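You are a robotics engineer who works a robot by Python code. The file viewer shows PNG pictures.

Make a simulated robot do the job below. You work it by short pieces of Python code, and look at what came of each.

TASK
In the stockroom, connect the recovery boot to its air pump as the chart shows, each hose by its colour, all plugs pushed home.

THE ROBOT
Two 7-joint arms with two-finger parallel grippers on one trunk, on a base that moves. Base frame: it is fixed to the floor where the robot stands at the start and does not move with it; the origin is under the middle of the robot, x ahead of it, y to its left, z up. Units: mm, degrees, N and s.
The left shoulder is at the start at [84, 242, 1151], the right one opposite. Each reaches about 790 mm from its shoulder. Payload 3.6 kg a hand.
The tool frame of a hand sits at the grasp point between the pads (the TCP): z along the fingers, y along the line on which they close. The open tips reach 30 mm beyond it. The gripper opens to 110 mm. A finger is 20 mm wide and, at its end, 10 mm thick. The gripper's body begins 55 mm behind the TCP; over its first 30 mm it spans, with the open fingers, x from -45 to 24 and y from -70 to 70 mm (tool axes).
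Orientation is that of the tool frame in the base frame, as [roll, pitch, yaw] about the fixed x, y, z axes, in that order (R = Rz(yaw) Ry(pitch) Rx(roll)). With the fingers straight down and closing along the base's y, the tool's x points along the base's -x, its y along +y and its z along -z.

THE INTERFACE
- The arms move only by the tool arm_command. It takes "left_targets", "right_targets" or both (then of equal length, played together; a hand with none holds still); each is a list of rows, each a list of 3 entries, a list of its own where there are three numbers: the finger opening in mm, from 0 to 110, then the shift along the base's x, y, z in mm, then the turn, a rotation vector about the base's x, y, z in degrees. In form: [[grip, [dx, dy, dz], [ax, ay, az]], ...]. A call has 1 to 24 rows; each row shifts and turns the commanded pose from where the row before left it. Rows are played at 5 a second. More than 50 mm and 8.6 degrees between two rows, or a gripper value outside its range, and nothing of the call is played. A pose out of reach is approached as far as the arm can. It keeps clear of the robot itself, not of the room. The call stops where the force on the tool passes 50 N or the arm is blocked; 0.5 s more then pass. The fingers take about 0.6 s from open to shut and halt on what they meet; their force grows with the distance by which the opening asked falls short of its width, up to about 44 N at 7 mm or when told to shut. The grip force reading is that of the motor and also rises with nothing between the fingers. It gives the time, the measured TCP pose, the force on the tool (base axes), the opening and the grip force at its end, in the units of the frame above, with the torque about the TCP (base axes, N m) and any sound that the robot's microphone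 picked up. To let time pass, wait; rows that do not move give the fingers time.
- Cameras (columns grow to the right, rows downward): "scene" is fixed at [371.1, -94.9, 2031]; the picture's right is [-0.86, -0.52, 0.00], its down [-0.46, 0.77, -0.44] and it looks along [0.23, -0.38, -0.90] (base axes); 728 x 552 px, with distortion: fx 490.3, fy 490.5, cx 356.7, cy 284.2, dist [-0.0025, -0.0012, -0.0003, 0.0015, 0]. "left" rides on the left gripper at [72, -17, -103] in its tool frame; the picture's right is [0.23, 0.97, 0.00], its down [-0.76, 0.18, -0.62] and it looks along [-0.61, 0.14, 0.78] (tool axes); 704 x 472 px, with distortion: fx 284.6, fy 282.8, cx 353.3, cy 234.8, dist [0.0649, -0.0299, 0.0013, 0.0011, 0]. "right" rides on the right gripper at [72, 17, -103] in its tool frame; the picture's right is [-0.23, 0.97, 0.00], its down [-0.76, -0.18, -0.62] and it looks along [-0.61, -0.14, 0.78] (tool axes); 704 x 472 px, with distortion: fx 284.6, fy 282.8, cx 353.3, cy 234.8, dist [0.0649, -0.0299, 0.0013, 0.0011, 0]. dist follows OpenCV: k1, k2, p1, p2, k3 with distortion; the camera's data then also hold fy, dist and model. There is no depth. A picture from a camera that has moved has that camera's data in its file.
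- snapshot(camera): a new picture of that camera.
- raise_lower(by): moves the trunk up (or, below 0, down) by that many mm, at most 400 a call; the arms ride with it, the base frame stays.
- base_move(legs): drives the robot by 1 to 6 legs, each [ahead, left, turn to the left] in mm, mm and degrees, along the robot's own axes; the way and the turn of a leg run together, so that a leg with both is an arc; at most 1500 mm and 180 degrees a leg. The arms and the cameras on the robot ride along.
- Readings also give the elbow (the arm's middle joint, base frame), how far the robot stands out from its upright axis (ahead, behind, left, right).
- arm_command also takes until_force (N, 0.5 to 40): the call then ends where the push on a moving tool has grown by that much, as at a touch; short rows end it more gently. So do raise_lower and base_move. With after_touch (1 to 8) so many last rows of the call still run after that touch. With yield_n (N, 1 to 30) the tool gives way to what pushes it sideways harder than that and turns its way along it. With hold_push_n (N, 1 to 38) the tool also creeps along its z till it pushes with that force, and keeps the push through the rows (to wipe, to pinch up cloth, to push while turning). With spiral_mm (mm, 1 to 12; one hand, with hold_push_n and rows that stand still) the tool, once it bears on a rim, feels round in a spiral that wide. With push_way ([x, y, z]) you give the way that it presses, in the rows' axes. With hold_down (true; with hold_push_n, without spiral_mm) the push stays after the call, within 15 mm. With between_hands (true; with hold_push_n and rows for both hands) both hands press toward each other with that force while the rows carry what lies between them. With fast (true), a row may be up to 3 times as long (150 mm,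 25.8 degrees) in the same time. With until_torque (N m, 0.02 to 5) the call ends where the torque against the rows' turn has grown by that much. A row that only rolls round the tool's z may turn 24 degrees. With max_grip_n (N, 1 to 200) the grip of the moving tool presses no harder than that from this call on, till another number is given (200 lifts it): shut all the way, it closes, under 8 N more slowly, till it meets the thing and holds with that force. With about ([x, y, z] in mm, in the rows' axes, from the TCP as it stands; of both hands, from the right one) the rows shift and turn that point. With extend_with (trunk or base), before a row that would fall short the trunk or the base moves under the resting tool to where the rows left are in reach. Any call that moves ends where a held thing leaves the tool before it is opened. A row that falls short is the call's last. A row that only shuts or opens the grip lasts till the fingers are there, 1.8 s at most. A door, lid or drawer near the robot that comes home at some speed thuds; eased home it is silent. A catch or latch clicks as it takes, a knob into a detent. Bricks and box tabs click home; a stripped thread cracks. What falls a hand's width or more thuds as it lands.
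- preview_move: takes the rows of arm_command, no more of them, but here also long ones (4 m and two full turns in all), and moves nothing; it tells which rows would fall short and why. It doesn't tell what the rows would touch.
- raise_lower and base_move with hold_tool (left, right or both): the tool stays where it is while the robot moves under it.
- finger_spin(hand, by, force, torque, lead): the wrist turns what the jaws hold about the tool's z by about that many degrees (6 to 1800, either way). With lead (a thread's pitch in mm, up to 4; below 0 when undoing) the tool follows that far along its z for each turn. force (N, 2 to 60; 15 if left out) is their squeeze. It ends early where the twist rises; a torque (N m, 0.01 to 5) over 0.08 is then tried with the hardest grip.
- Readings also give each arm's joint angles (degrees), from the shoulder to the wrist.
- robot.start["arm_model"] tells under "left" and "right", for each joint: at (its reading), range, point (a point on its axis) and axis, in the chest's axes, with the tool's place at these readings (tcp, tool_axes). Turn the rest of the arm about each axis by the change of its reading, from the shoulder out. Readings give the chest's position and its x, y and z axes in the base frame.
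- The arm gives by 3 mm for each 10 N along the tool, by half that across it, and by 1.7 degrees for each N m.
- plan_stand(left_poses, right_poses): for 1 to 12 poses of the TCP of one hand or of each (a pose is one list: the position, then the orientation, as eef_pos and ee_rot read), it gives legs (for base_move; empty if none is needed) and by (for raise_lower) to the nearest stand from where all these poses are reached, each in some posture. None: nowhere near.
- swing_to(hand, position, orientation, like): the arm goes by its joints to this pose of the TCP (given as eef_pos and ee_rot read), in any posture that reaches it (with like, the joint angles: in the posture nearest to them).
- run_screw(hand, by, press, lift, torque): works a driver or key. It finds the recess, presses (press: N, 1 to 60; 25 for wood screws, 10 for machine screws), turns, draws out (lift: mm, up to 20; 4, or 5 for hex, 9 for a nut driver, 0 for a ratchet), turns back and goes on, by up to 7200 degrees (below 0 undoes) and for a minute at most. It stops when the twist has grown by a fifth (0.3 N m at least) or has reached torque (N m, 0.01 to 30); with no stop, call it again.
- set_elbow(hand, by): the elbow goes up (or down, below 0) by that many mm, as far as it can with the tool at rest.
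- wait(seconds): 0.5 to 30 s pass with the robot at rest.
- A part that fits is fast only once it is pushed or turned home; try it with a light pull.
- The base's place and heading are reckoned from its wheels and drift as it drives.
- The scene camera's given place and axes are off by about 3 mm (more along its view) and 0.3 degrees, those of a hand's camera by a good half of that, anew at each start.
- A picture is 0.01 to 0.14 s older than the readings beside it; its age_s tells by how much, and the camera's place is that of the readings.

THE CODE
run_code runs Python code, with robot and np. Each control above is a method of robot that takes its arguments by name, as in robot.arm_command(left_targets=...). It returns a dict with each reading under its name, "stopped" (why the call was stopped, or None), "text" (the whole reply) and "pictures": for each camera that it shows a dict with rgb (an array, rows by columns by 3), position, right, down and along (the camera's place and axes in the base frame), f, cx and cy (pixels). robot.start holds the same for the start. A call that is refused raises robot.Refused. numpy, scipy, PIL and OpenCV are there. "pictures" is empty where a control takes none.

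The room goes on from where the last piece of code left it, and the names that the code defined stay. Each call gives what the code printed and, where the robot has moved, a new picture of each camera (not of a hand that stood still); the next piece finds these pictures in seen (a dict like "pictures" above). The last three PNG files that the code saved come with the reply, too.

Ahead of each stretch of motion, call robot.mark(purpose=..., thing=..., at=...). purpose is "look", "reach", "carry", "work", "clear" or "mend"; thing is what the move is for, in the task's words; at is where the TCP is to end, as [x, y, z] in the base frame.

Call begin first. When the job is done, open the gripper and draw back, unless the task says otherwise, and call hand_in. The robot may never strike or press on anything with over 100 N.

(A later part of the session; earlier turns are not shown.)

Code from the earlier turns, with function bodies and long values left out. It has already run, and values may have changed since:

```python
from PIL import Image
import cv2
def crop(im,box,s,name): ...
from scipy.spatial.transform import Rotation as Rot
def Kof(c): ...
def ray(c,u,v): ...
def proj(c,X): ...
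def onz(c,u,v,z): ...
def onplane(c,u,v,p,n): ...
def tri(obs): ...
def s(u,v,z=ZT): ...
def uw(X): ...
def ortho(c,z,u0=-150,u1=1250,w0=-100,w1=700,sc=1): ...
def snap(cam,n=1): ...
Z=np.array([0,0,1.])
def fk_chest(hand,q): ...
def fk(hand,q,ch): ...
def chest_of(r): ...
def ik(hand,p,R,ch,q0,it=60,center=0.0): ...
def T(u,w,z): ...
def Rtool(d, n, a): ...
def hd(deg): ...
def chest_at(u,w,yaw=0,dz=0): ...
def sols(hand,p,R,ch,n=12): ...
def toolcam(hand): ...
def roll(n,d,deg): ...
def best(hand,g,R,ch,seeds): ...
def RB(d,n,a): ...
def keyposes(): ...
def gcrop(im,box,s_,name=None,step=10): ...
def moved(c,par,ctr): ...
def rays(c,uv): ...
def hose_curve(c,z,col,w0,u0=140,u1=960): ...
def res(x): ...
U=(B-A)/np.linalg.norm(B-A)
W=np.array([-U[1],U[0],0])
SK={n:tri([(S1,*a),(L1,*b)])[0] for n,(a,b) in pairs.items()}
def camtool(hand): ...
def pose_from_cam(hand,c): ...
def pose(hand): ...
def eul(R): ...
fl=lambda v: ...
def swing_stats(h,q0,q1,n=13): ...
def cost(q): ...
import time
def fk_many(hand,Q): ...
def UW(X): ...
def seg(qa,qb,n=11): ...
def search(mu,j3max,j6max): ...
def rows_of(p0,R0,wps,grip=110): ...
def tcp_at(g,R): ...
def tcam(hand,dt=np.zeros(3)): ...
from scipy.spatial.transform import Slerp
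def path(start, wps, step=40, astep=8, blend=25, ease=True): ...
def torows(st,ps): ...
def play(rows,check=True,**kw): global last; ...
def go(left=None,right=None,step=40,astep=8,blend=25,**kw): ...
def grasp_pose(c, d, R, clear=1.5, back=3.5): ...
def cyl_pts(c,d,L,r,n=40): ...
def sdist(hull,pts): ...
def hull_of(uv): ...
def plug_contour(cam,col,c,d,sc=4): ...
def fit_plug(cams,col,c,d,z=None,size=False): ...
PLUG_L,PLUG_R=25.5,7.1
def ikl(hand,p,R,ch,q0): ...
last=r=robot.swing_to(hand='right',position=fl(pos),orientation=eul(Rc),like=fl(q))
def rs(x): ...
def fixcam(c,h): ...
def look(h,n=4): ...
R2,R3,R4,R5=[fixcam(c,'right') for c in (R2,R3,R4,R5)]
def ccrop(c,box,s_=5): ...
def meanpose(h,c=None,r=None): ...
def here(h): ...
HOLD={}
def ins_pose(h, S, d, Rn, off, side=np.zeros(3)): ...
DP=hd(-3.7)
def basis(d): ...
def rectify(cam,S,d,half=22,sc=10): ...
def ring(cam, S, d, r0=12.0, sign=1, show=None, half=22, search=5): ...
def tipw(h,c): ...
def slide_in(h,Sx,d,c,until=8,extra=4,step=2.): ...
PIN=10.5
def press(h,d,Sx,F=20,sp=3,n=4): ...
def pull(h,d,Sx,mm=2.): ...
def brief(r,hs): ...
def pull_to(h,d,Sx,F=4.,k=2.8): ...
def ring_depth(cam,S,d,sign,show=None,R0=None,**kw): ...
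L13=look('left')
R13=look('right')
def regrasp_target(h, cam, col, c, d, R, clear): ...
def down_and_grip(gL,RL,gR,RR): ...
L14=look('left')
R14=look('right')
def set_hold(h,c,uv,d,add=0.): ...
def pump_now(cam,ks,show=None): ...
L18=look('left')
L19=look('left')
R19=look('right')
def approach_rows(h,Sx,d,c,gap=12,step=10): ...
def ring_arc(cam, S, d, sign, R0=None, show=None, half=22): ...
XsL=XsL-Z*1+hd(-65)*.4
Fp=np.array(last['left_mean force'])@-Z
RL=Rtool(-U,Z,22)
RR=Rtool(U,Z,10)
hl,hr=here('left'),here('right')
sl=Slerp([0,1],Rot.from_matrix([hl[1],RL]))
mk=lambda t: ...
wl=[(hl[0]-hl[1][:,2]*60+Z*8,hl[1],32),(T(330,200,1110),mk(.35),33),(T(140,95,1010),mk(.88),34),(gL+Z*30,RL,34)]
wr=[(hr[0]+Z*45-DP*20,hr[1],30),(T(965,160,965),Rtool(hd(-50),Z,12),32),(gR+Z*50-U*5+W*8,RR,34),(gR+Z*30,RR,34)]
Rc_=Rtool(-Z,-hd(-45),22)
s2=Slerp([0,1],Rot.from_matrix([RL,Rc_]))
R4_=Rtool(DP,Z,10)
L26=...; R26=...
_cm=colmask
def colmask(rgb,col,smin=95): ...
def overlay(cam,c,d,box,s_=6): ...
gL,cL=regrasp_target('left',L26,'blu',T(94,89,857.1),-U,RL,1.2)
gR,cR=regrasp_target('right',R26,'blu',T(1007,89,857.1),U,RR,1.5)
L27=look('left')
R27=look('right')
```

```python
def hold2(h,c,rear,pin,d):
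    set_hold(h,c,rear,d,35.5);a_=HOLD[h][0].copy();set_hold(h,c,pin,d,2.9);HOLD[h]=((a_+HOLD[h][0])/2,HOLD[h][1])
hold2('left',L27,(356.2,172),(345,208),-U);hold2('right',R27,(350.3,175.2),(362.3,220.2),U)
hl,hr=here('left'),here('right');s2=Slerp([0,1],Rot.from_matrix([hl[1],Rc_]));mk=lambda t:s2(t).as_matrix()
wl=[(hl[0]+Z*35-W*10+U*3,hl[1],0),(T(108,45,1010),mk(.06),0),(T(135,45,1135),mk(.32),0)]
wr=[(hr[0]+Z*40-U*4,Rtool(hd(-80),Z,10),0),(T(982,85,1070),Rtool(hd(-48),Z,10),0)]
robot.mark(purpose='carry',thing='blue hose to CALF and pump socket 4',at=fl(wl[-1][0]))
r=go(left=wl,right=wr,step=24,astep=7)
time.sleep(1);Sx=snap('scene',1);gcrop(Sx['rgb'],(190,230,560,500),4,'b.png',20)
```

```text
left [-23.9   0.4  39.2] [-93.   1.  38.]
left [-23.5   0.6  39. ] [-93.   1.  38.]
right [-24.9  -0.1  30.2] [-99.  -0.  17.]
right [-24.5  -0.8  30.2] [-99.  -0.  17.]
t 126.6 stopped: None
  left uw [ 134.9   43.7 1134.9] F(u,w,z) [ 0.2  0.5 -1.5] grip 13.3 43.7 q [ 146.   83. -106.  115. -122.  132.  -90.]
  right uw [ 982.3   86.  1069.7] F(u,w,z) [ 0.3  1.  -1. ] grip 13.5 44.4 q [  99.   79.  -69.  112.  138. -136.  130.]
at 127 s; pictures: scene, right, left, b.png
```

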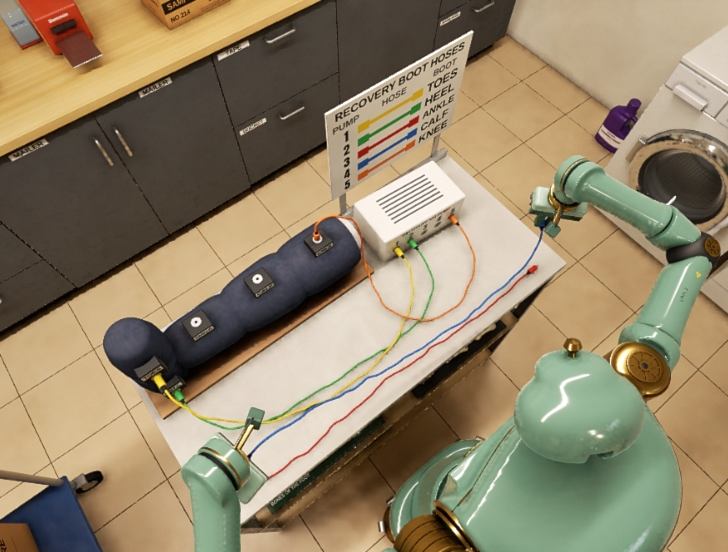

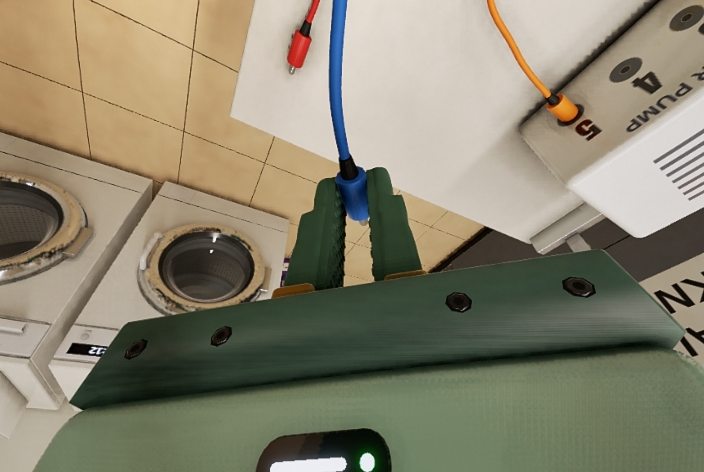

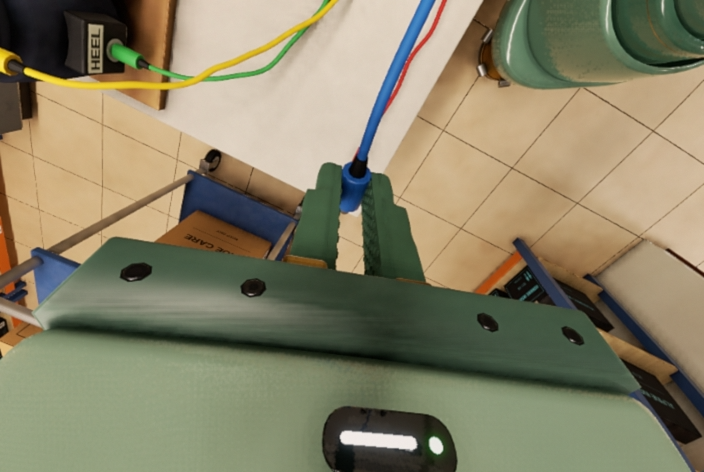

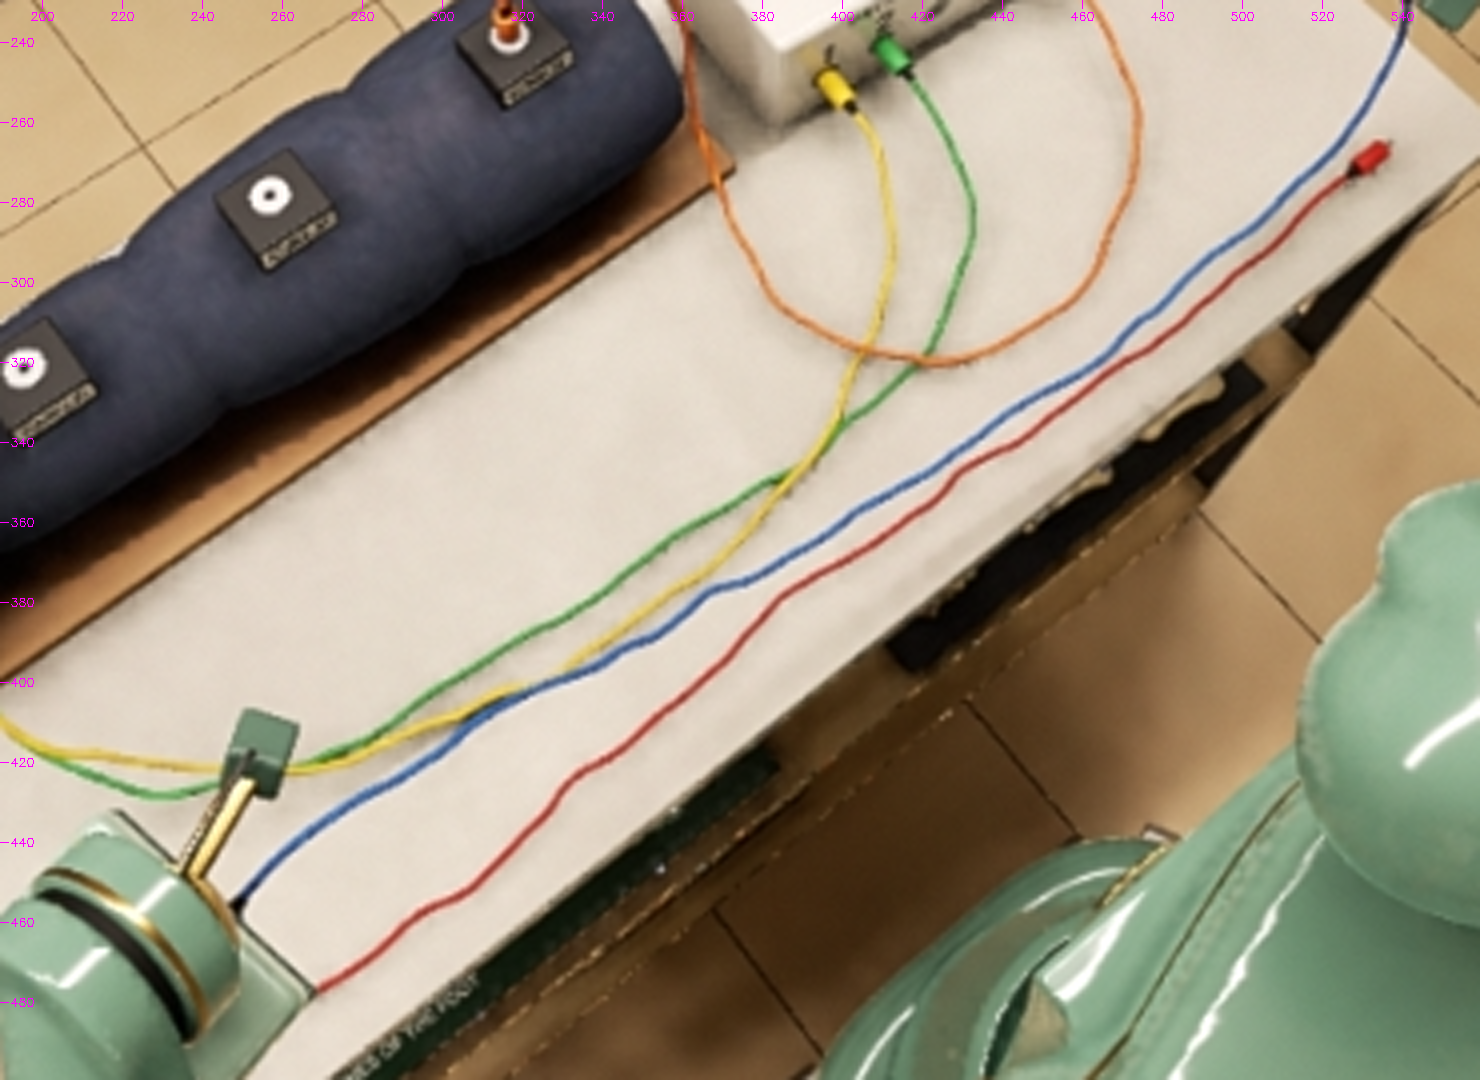

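```python
SK['calf']=T(365.7,386,1031.6)
pk,Rk_=ins_pose('left',SK['calf'],-Z,Rc_,17);pr,Rr=ins_pose('right',SK['p4']-3.5*U,DP,R4_,13)
r=go(left=[(T(265,235,1145),mk(.75),0),(pk+Z*40-hd(-45)*15,Rk_,0),(pk,Rk_,0)],right=[(T(905,190,1030),Rtool(hd(-18),Z,10),0),(pr-DP*18+Z*35,Rr,0),(pr-DP*8,Rr,0),(pr,Rr,0)],step=25,astep=6)
L28=look('left');R28=look('right')
sh=[];XsL=ring_arc(L28,SK['calf'],-Z,1,show=sh);print('tip',uw(tipw('left',L28)))
dR_=pump_now(R28,(3,),sh);XsR=ring_arc(R28,SK['p4']+dR_,DP,-1,show=sh);print('tip',uw(tipw('right',R28)),uw(SK['p4']+dR_))
Image.fromarray(np.vstack([np.hstack(sh),np.hstack([ccrop(L27,(300,150,410,260),4),ccrop(L28,(300,150,410,260),4),ccrop(R28,(300,150,410,260),4)])])).save('a.png')
Image.fromarray(rectify(L28,SK['calf'],-Z,45,8)).save('b.png')
```

```text
t 130.9 stopped: None
  left uw [ 345.7  367.4 1085.4] F(u,w,z) [-0.3  0.7  0.3] grip 13.3 44.1 q [ 99.  45. -86.  75. -70.  32. -41.]
  right uw [868.3 256.8 916.9] F(u,w,z) [ 0.3  0.2 -1.4] grip 13.5 43.8 q [  78.   45.  -62.   80.  102. -110.   69.]
  arc: n 57 centre [ 365.8  385.7 1031.6] free fit [ 365.9  385.5 1031.6] r 11.17
tip [ 365.4  386.3 1048.9]
 p 3 plane [ -4.    0.3 853.5] by size [ -4.    0.3 853.5] 11.3
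  arc: n 56 centre [870.9 300.7 891.6] free fit [870.7 300.7 891.6] r 11.41
tip [870.1 285.9 890.8] [870.8 300.7 892. ]
at 131 s; pictures: scene, right, left, a.png, b.png
```

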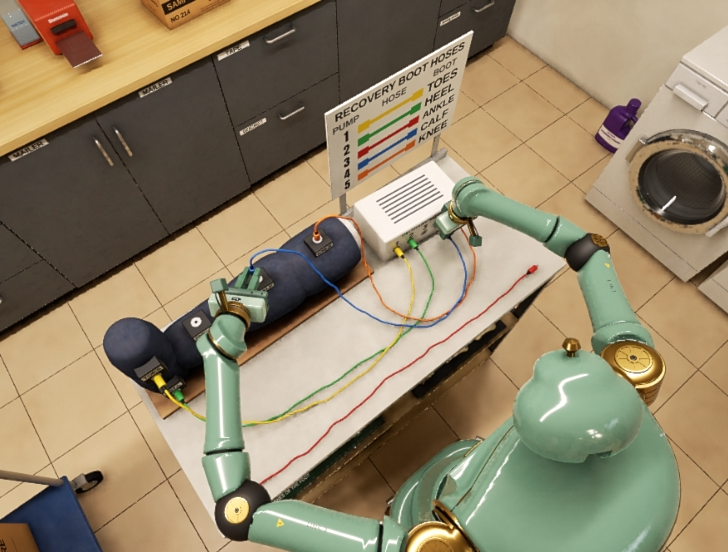

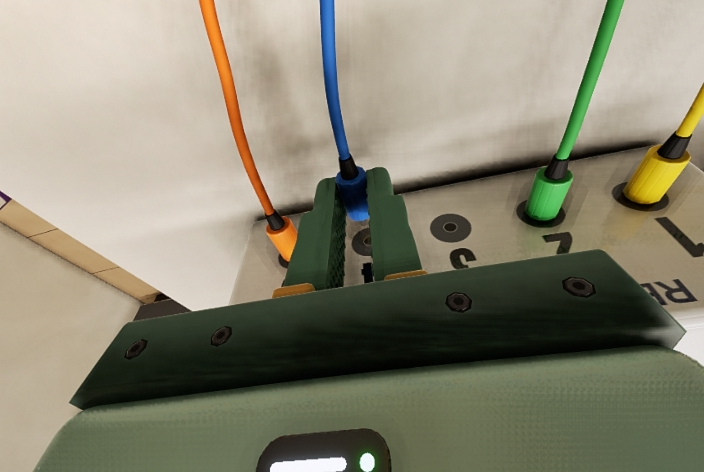

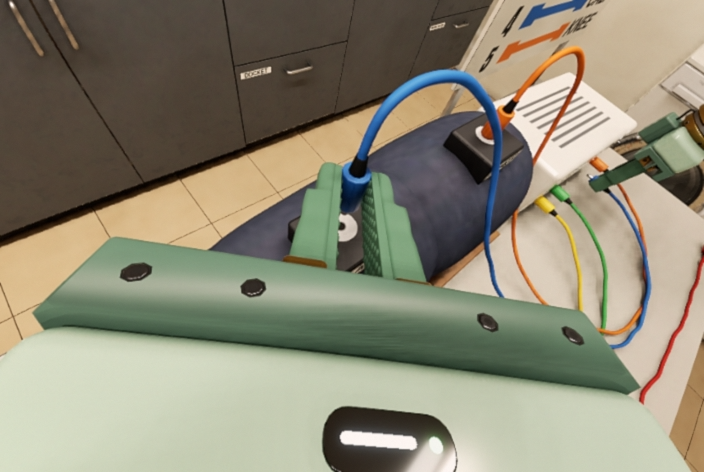

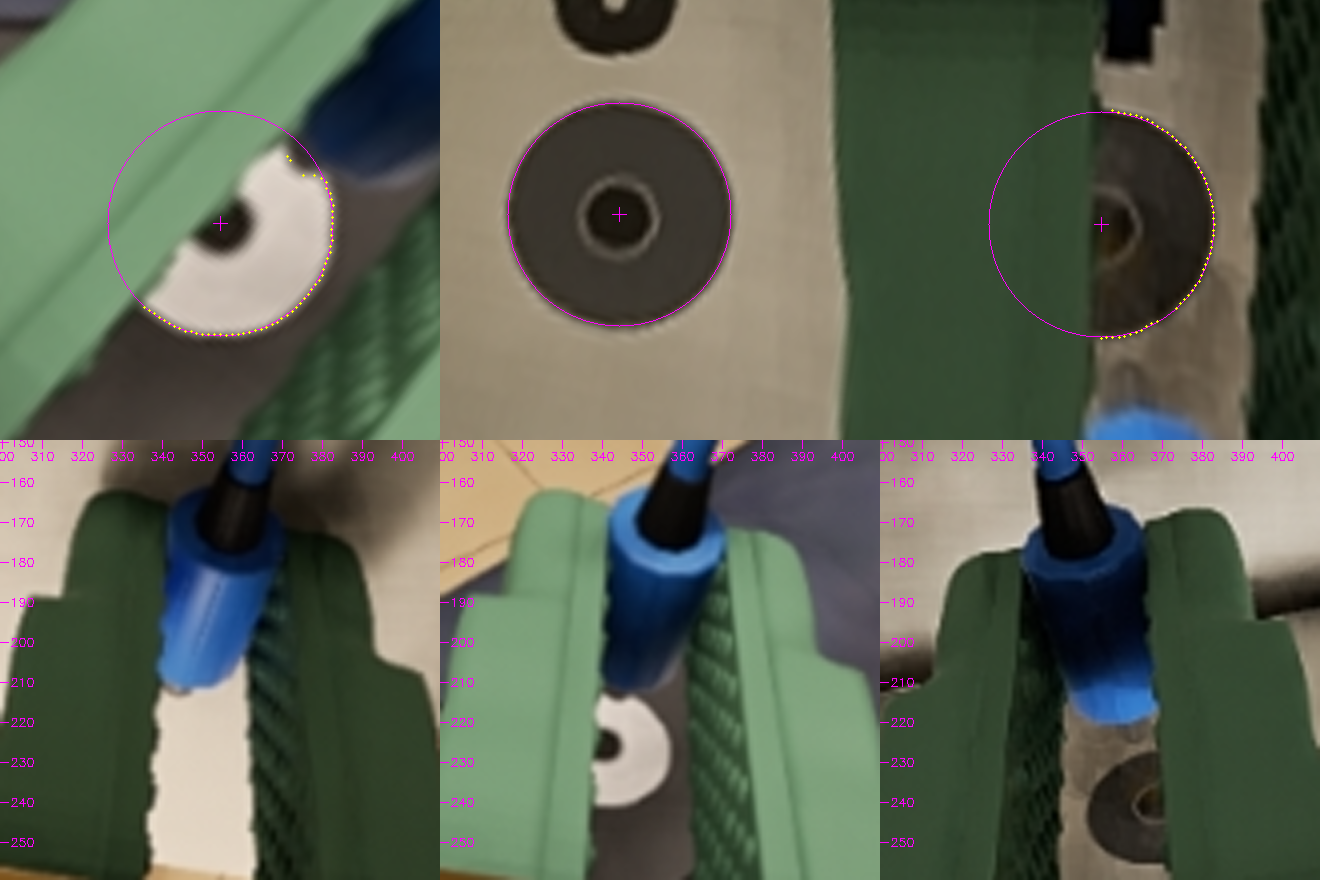

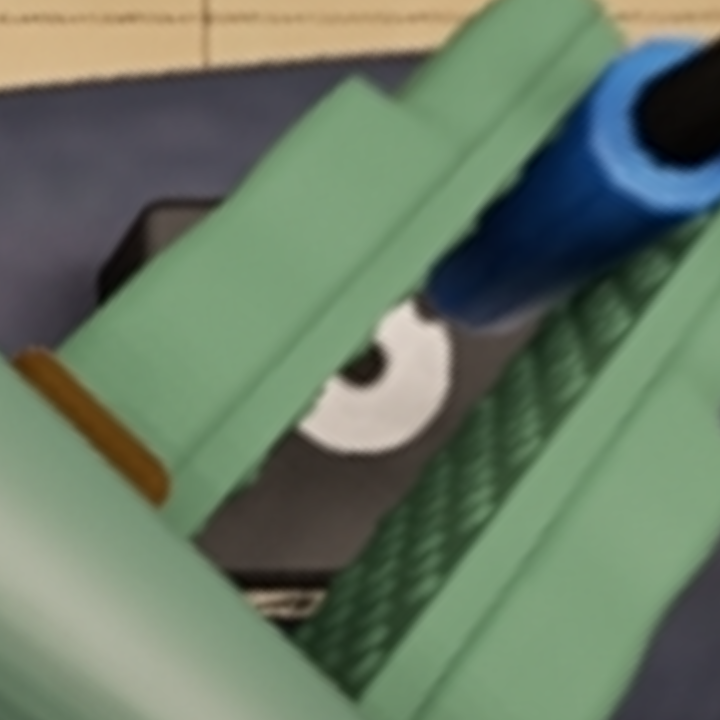

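```python
XsL=XsL+(XsL-L28['position'])*.007
def plug_in(h,Sx,d,c,name,until,extra,k):
    robot.mark(purpose='work',thing=name+': push home',at=fl(c['tcp']+Sx+d*PIN-tipw(h,c)))
    c2=slide_in(h,Sx,d,c,until=until,extra=extra)
    if 'snap' not in str(last.get('heard')): return False,c2
    robot.mark(purpose='work',thing=name+': light pull',at=fl(c2['tcp']-2*d))
    F0=np.array(last[h+'_force'])@d;c3=pull(h,d,Sx,float(np.clip((4.5-F0)/k,1.5,11)));return True,c3
okL,L29=plug_in('left',XsL,-Z,L28,'blue plug in CALF',20,12,1.8)
okR,R29=plug_in('right',XsR,DP,R28,'blue plug in pump socket 4',17,7,3.3)
Image.fromarray(np.hstack([ccrop(L29,(310,150,400,250),6),ccrop(R29,(310,150,400,250),6)])).save('a.png')
```

```text
gap 18.4 lateral [ 0.9 -0.2  0. ]
t 135.3 stopped: stopped in row 18 (left hand): the force on the tool changed by as much as was asked; the commanded pose now lies on the row's line, as far along as the tool got | heard: snap
  left uw [ 348.8  368.1 1054.9] F(u,w,z) [2.7 0.5 2.6] grip 13.3 43.9 q [ 95.  45. -87.  75. -66.  28. -45.]
depth of tip 9.0
t 136.1 stopped: None
  left uw [ 349.   368.6 1055.4] F(u,w,z) [ 3.5  1.1 -2.3] grip 13.3 44.0 q [ 96.  44. -88.  74. -66.  29. -44.]
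pull felt 2.3 N; depth of tip 10.9
gap 14.8 lateral [-0.2  0.   0.8]
t 139.2 stopped: stopped in row 13 (right hand): the force on the tool changed by as much as was asked; the commanded pose now lies on the row's line, as far along as the tool got | heard: snap
  right uw [868.4 281.  916.2] F(u,w,z) [ 0.6 -4.3  0.3] grip 13.5 44.0 q [  79.   40.  -62.   71.  100. -109.   64.]
depth of tip 9.9
t 140.1 stopped: None
  right uw [868.3 280.7 916. ] F(u,w,z) [0.  5.3 0. ] grip 13.5 43.9 q [  79.   41.  -61.   72.  100. -108.   64.]
pull felt 5.3 N; depth of tip 9.4
at 140 s; pictures: scene, right, left, a.png
```

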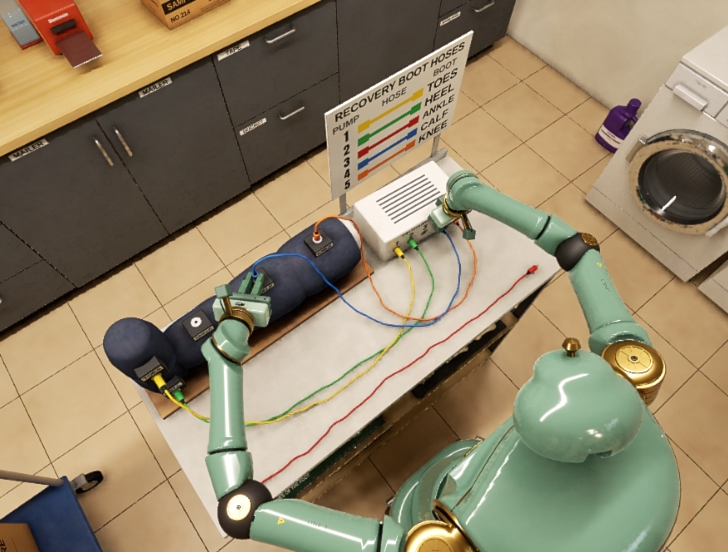

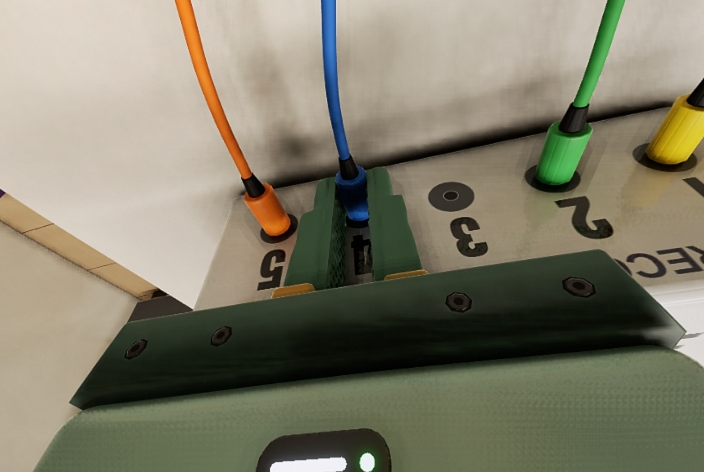

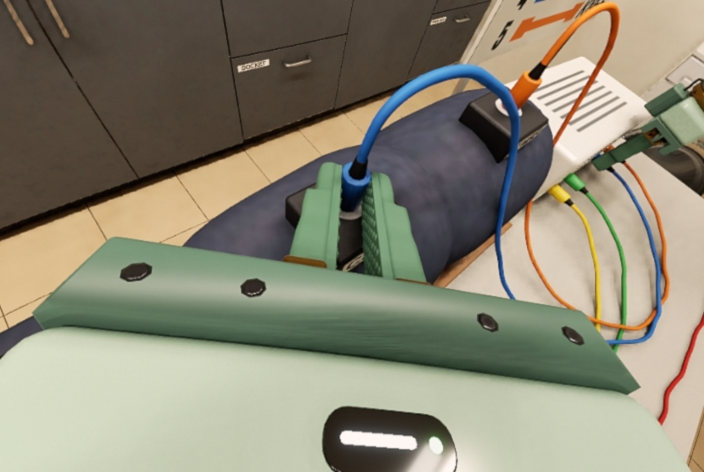

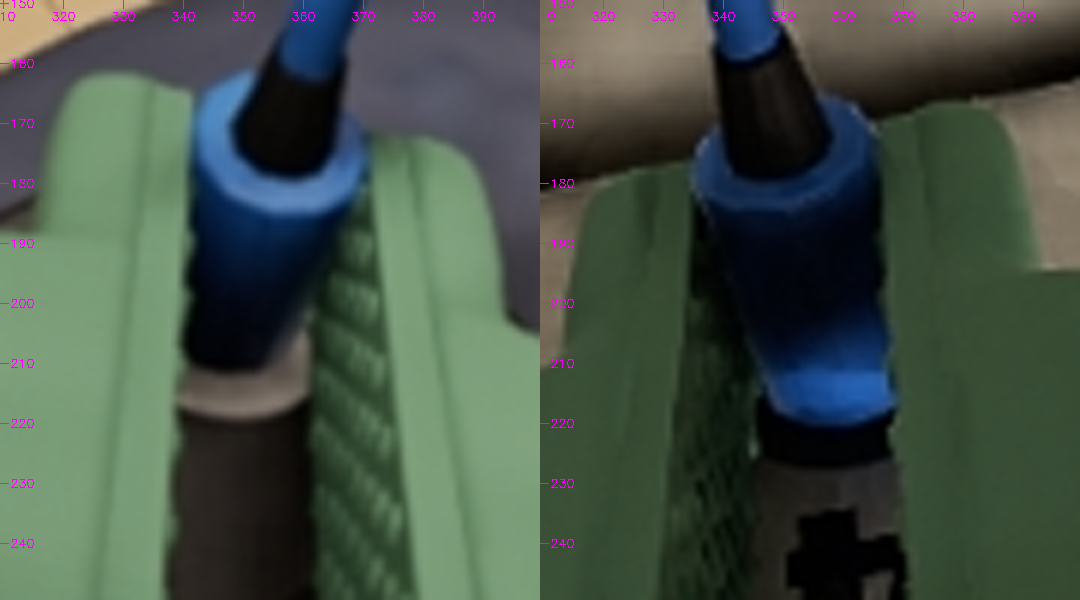

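```python
cL,dL=fit_plug([L13,L18,L19,L27],'red',T(82,41,857.1),-U,z=857.1)
cR,dR=fit_plug([R2,R5,R26,R27],'red',T(996,46,857.1),U,z=857.1)
RL=Rtool(-U,Z,22);RR=Rtool(U,Z,10);gL=grasp_pose(cL,-U,RL,clear=1.);gR=grasp_pose(cR,U,RR)
hl,hr=here('left'),here('right');sl=Slerp([0,1],Rot.from_matrix([hl[1],RL]));mk=lambda t:sl(t).as_matrix()
wl=[(hl[0]-hl[1][:,2]*60+Z*10,hl[1],32),(T(230,170,1100),mk(.4),33),(T(115,55,990),mk(.9),34),(gL+Z*30,RL,34)]
wr=[(hr[0]+Z*50-DP*15,hr[1],28),(T(945,140,970),Rtool(hd(-48),Z,10),32),(gR+Z*50-U*5+W*8,RR,34),(gR+Z*30,RR,34)]
Ra=Rtool(-Z,-hd(-20),22);s2=Slerp([0,1],Rot.from_matrix([RL,Ra]));R3_=Rtool(DP,Z,10)
t1=robot.preview_move(left_targets=rows_of(hl[0],hl[1],[w[:2] for w in wl]+[(gL,RL),(T(110,45,960),RL),(T(150,100,1100),s2(.4).as_matrix()),(T(175,260,1130),s2(.85).as_matrix()),(tcp_at(SK['ankle']+Z*60,Ra),Ra),(tcp_at(SK['ankle']+Z*5,Ra),Ra)],0))['text']
t2=robot.preview_move(right_targets=rows_of(hr[0],hr[1],[w[:2] for w in wr]+[(gR,RR),(T(960,70,960),Rtool(hd(-60),Z,10)),(T(860,190,1000),Rtool(hd(-15),Z,10)),(tcp_at(SK['p3']-10*DP,R3_),R3_)],0))['text']
print(t1,t2)
if 'every row' in t1 and 'every row' in t2:
    robot.mark(purpose='clear',thing='blue plugs in CALF and socket 4',at=fl(wl[0][0]))
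    r=play({'left':[[32,[0,0,0],[0,0,0]]],'right':[[28,[0,0,0],[0,0,0]]]},check=False)
    robot.mark(purpose='reach',thing='red hose, both plugs',at=fl(gL))
    r=go(left=wl,right=wr,step=34,astep=8)
    L30=look('left');R30=look('right')
    gL,cL=regrasp_target('left',L30,'red',cL,-U,RL,1.);gR,cR=regrasp_target('right',R30,'red',cR,U,RR,1.5)
    Image.fromarray(np.hstack([overlay(L30,cL,-U,(320,100,410,200)),overlay(R30,cR,U,(320,110,410,210))])).save('a.png')
```

```text
red centre [ 82.9  41.4 858.1] yaw 0.0 L,r 25.5 7.08 rms 1.45
red centre [995.3  45.2 857.1] yaw 0.1 L,r 25.5 7.1 rms 1.42
every row is in reach every row is in reach
t 142.2 stopped: None
  left uw [ 349.3  368.2 1055.4] F(u,w,z) [ 0.4 -0.4  0.4] grip 31.9 0.1 q [ 96.  44. -88.  74. -66.  29. -44.]
  right uw [867.7 281.1 915.8] F(u,w,z) [-0.   0.2 -0. ] grip 28.4 0.2 q [  79.   41.  -61.   72.  100. -108.   64.]
t 146.0 stopped: None
  left uw [ 93.8  42.8 914.6] F(u,w,z) [-0.3  0.3  0.2] grip 33.0 0.1 q [ 121.   79. -126.  122. -147.  110.  -81.]
  right uw [990.4  43.3 913.8] F(u,w,z) [-0.3  0.7  0.3] grip 33.4 0.0 q [  77.   85.  -76.  119.  110. -107.  158.]
red centre [ 81.1  43.5 857.1] yaw 0.2 L,r 25.5 7.1 rms 0.89
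red centre [994.9  47.3 857.1] yaw 0.3 L,r 25.5 7.1 rms 0.85
at 146 s; pictures: scene, right, left, a.png
```

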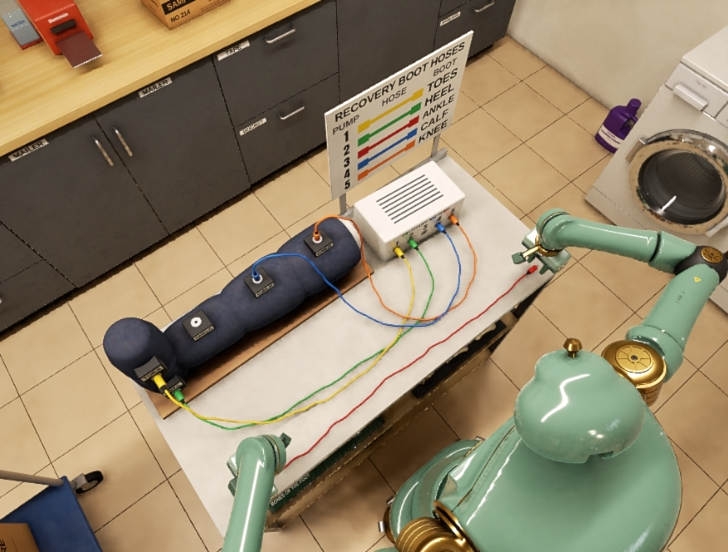

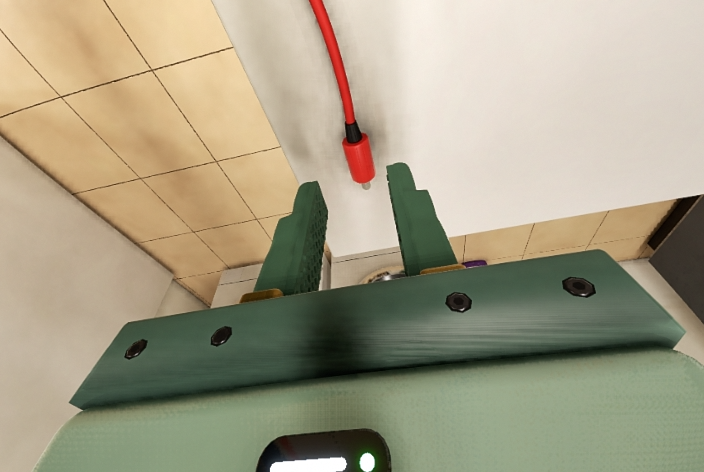

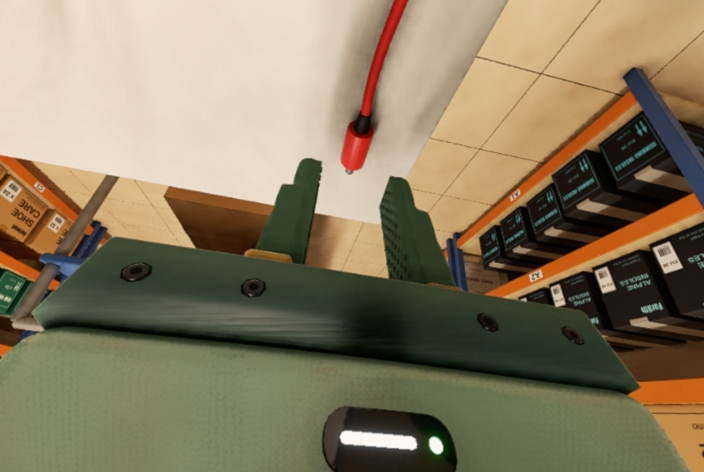

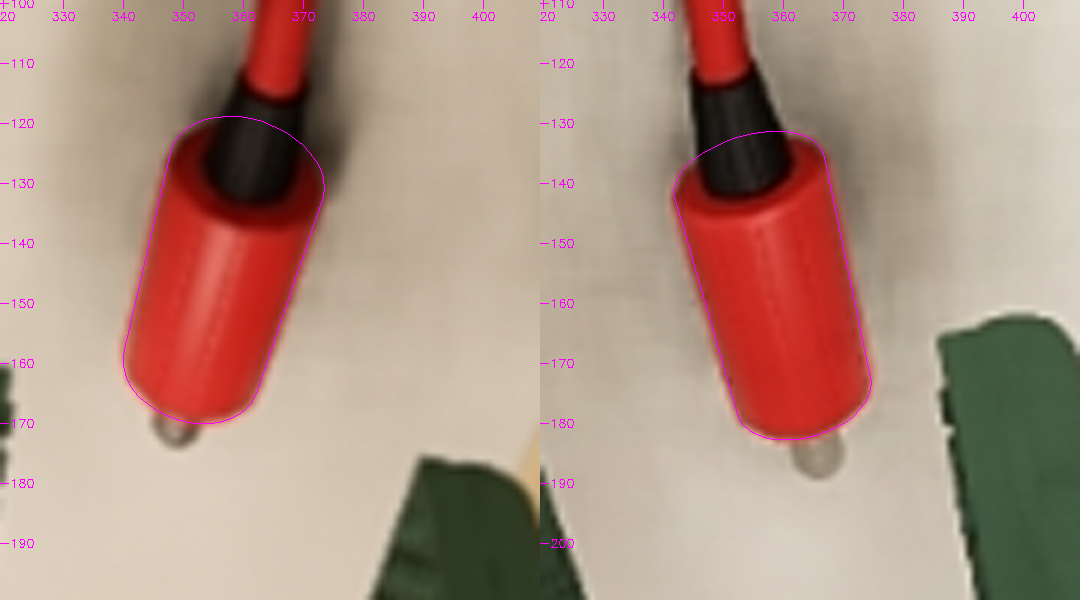

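```python
r=down_and_grip(gL,RL,gR,RR)
L31=look('left');R31=look('right');print(uw(gL),uw(L31['tcp']),uw(gR),uw(R31['tcp']))
Image.fromarray(np.hstack([ccrop(L31,(300,140,410,250),6),ccrop(R31,(300,140,410,250),6)])).save('a.png')
```

```text
t 148.1 stopped: None
  left uw [ 92.5  41.8 882. ] F(u,w,z) [-0.3  0.2 -0.1] grip 13.2 44.3 q [ 116.   78. -126.  120. -147.  104.  -76.]
  right uw [989.1  47.3 882.8] F(u,w,z) [-0.2 -0.1 -0.1] grip 13.6 44.4 q [  74.   83.  -77.  116.  105. -102.  157.]
[ 92.2  43.2 882.6] [ 93.2  41.4 881. ] [989.8  47.1 882.8] [988.9  46.7 882.4]
at 148 s; pictures: scene, right, left, a.png
```

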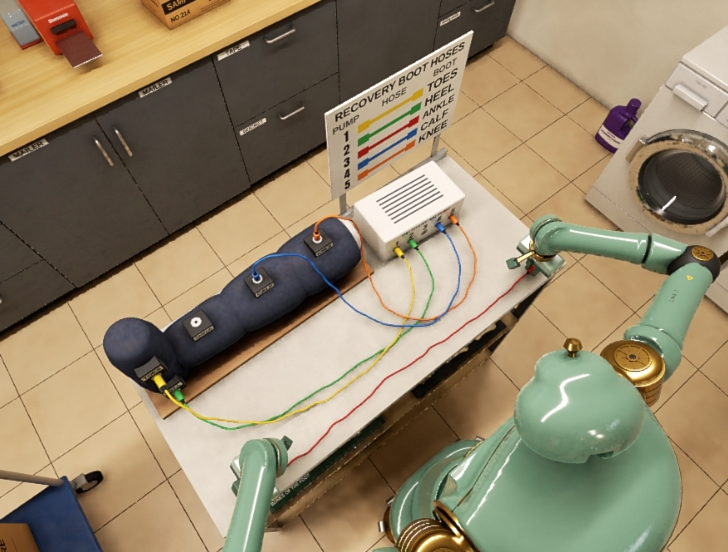

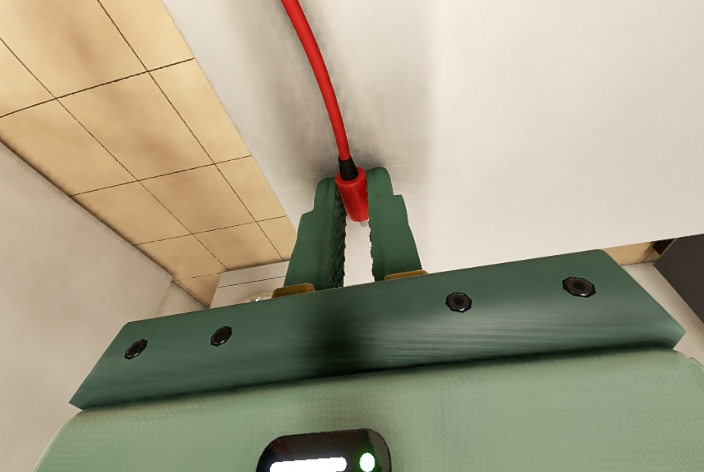

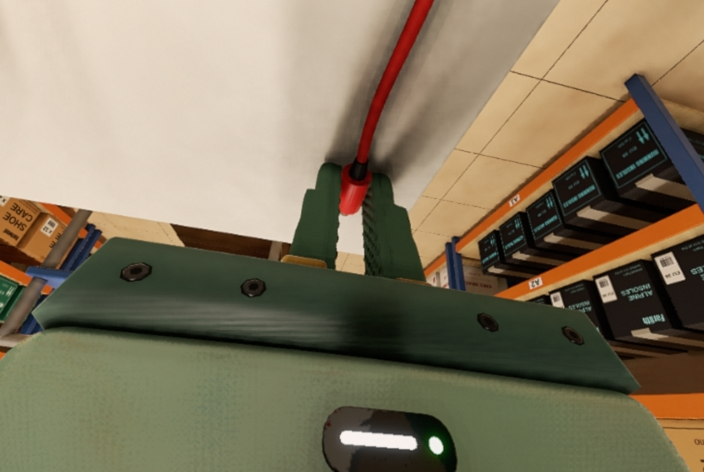

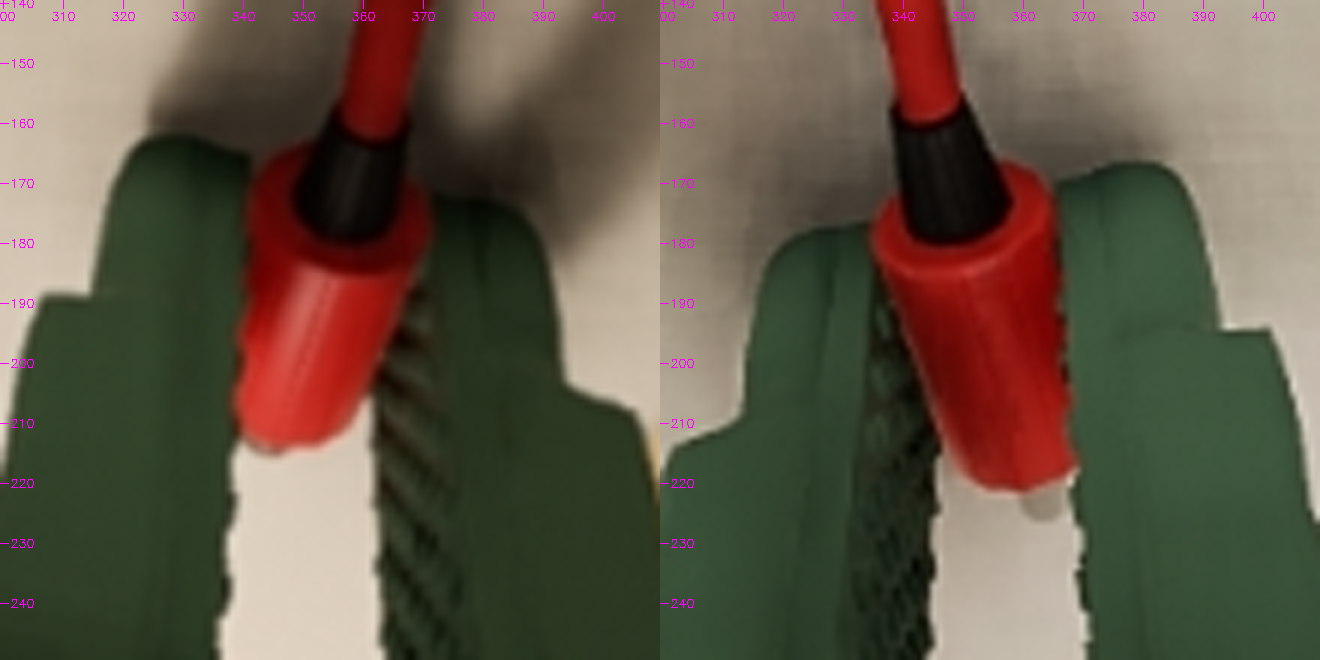

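```python
hold2('left',L31,(356,174),(345,210),-U);hold2('right',R31,(350.2,175.7),(362.3,221.2),U)
hl,hr=here('left'),here('right');Ra=Rtool(-Z,-hd(-6),22);s2=Slerp([0,1],Rot.from_matrix([hl[1],Ra]));mk=lambda t:s2(t).as_matrix()
SK['ankle']=T(200,386,1019.5)
pk,Rk_=ins_pose('left',SK['ankle'],-Z,Ra,17);pr,Rr=ins_pose('right',SK['p3']-3*U,DP,R3_,13)
wl=[(hl[0]+Z*40+U*4,hl[1],0),(T(115,70,1030),mk(.12),0),(T(165,170,1125),mk(.5),0),(T(197,310,1125),mk(.92),0),(pk+Z*25,Rk_,0),(pk,Rk_,0)]
wr=[(hr[0]+Z*40-U*4,Rtool(hd(-82),Z,10),0),(T(960,90,1030),Rtool(hd(-55),Z,10),0),(T(860,200,1030),Rtool(hd(-15),Z,10),0),(pr-DP*16+Z*45,Rr,0),(pr-DP*8,Rr,0),(pr,Rr,0)]
t1=robot.preview_move(left_targets=rows_of(hl[0],hl[1],[w[:2] for w in wl]+[(pk-Z*38,Rk_)],0))['text']
t2=robot.preview_move(right_targets=rows_of(hr[0],hr[1],[w[:2] for w in wr]+[(pr+DP*30,Rr)],0))['text'];print(t1,t2)
print(len(path(hl,wl,30,7.5)),len(path(hr,wr,30,7.5)))
if 'every row' in t1 and 'every row' in t2:
    robot.mark(purpose='carry',thing='red hose to ANKLE and pump socket 3',at=fl(pk))
    r=go(left=wl,right=wr,step=30,astep=7.5)
    L32=look('left');R32=look('right')
    sh=[];XsL=ring_arc(L32,SK['ankle'],-Z,1,show=sh);print('tip',uw(tipw('left',L32)))
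    XsR=ring_arc(R32,SK['p3']-3*U,DP,-1,show=sh);print('tip',uw(tipw('right',R32)))
    Image.fromarray(np.vstack([np.hstack(sh),np.hstack([ccrop(L32,(300,150,410,260),4),ccrop(R32,(300,150,410,260),4)])])).save('a.png')
```

```text
left [-23.3  -0.2  35.8] [-93.  -0.  38.]
left [-22.5   0.4  35.5] [-93.  -0.  38.]
right [-25.2  -0.3  30.2] [-99.  -0.  17.]
right [-25.2  -0.9  30.2] [-99.  -0.  17.]
every row is in reach every row is in reach
22 17
t 152.9 stopped: None
  left uw [ 198.4  361.2 1071.3] F(u,w,z) [-0.1  0.4  0.2] grip 13.2 43.8 q [  98.   58.  -88.   90. -149.   39.   43.]
  right uw [821.7 260.6 916.7] F(u,w,z) [ 0.5 -0.  -0.4] grip 13.6 43.6 q [  75.   38.  -56.   81.  100. -117.   76.]
  arc: n 57 centre [ 202.   386.2 1019.5] free fit [ 202.1  386.2 1019.5] r 11.24
tip [ 200.6  387.  1038.1]
  arc: n 49 centre [824.  303.5 893.8] free fit [824.1 303.5 893.8] r 11.19
tip [824.5 291.6 892.5]
at 153 s; pictures: scene, right, left, a.png
```

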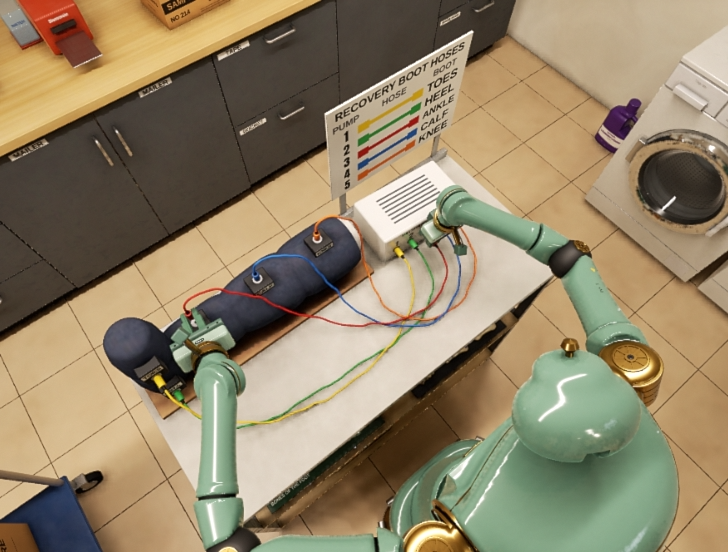

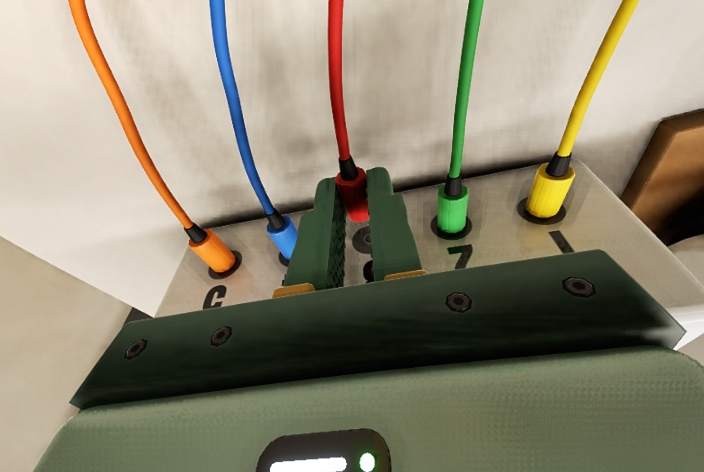

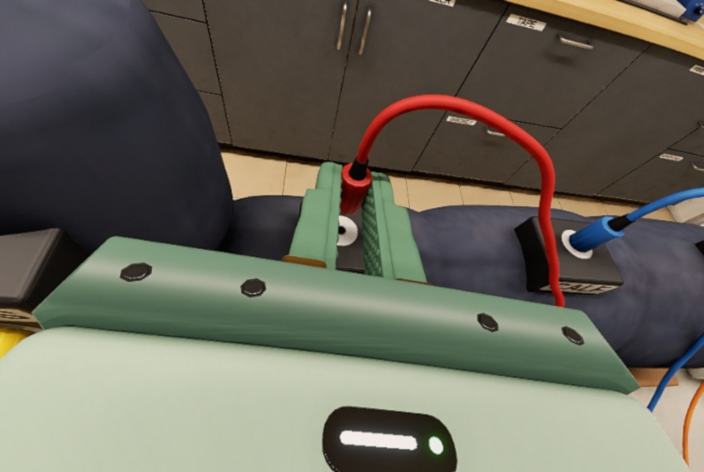

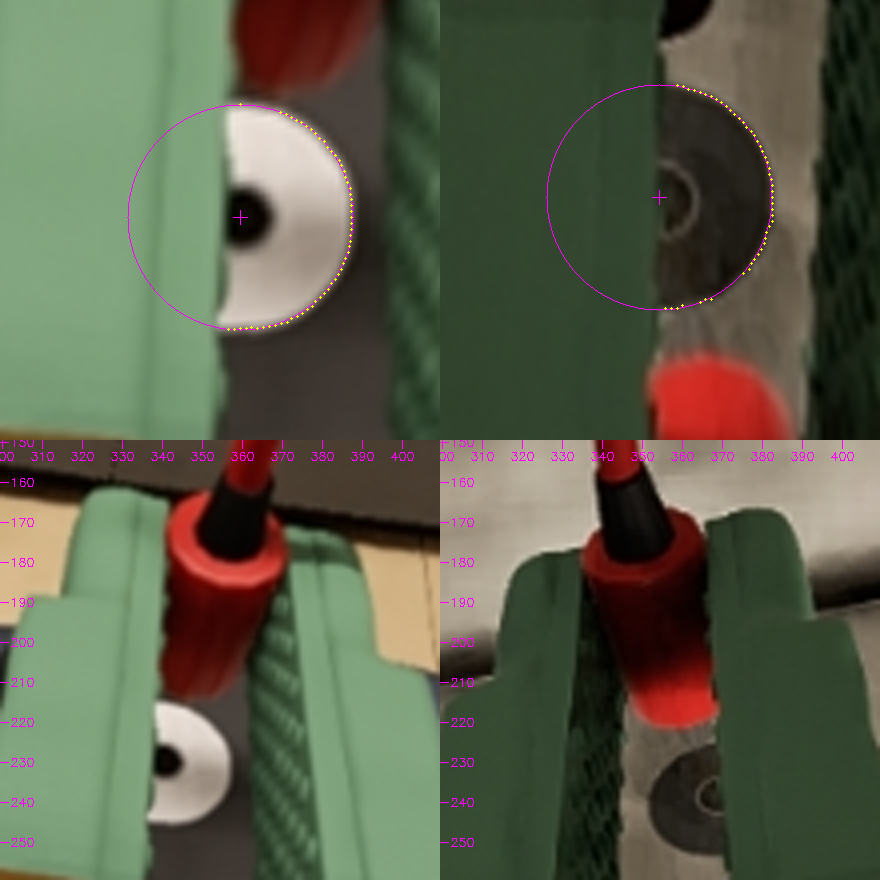

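```python
XsL=XsL+(XsL-L32['position'])*.003;XsR=XsR+(XsR-R32['position'])*.009
okL,L33=plug_in('left',XsL,-Z,L32,'red plug in ANKLE',20,12,1.7)
okR,R33=plug_in('right',XsR,DP,R32,'red plug in pump socket 3',17,7,3.4)
Image.fromarray(np.hstack([ccrop(L33,(310,150,400,250),6),ccrop(R33,(310,150,400,250),6)])).save('a.png')
```

```text
gap 19.1 lateral [ 1.5 -0.5  0. ]
t 157.3 stopped: stopped in row 18 (left hand): the force on the tool changed by as much as was asked; the commanded pose now lies on the row's line, as far along as the tool got | heard: snap
  left uw [ 200.8  361.8 1040.8] F(u,w,z) [ 0.8 -2.9  2.6] grip 13.2 43.9 q [  93.   58.  -87.   90. -158.   36.   51.]
depth of tip 11.4
t 158.1 stopped: None
  left uw [ 200.7  362.  1041. ] F(u,w,z) [ 1.8 -2.8 -2.8] grip 13.2 43.7 q [  93.   58.  -87.   90. -157.   36.   50.]
pull felt 2.8 N; depth of tip 10.6
gap 13.1 lateral [-1.1  0.1  0.3]
t 161.2 stopped: stopped in row 13 (right hand): the force on the tool changed by as much as was asked; the commanded pose now lies on the row's line, as far along as the tool got | heard: snap
  right uw [823.3 284.4 916.9] F(u,w,z) [ 1.1 -3.4  1.1] grip 13.7 44.1 q [  76.   34.  -55.   72.   97. -115.   71.]
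depth of tip 9.1
t 162.2 stopped: None
  right uw [823.4 284.3 916.8] F(u,w,z) [ 1.6  2.  -1.5] grip 13.7 44.3 q [  76.   34.  -55.   73.   97. -115.   71.]
pull felt 2.1 N; depth of tip 9.6
at 162 s; pictures: scene, right, left, a.png
```

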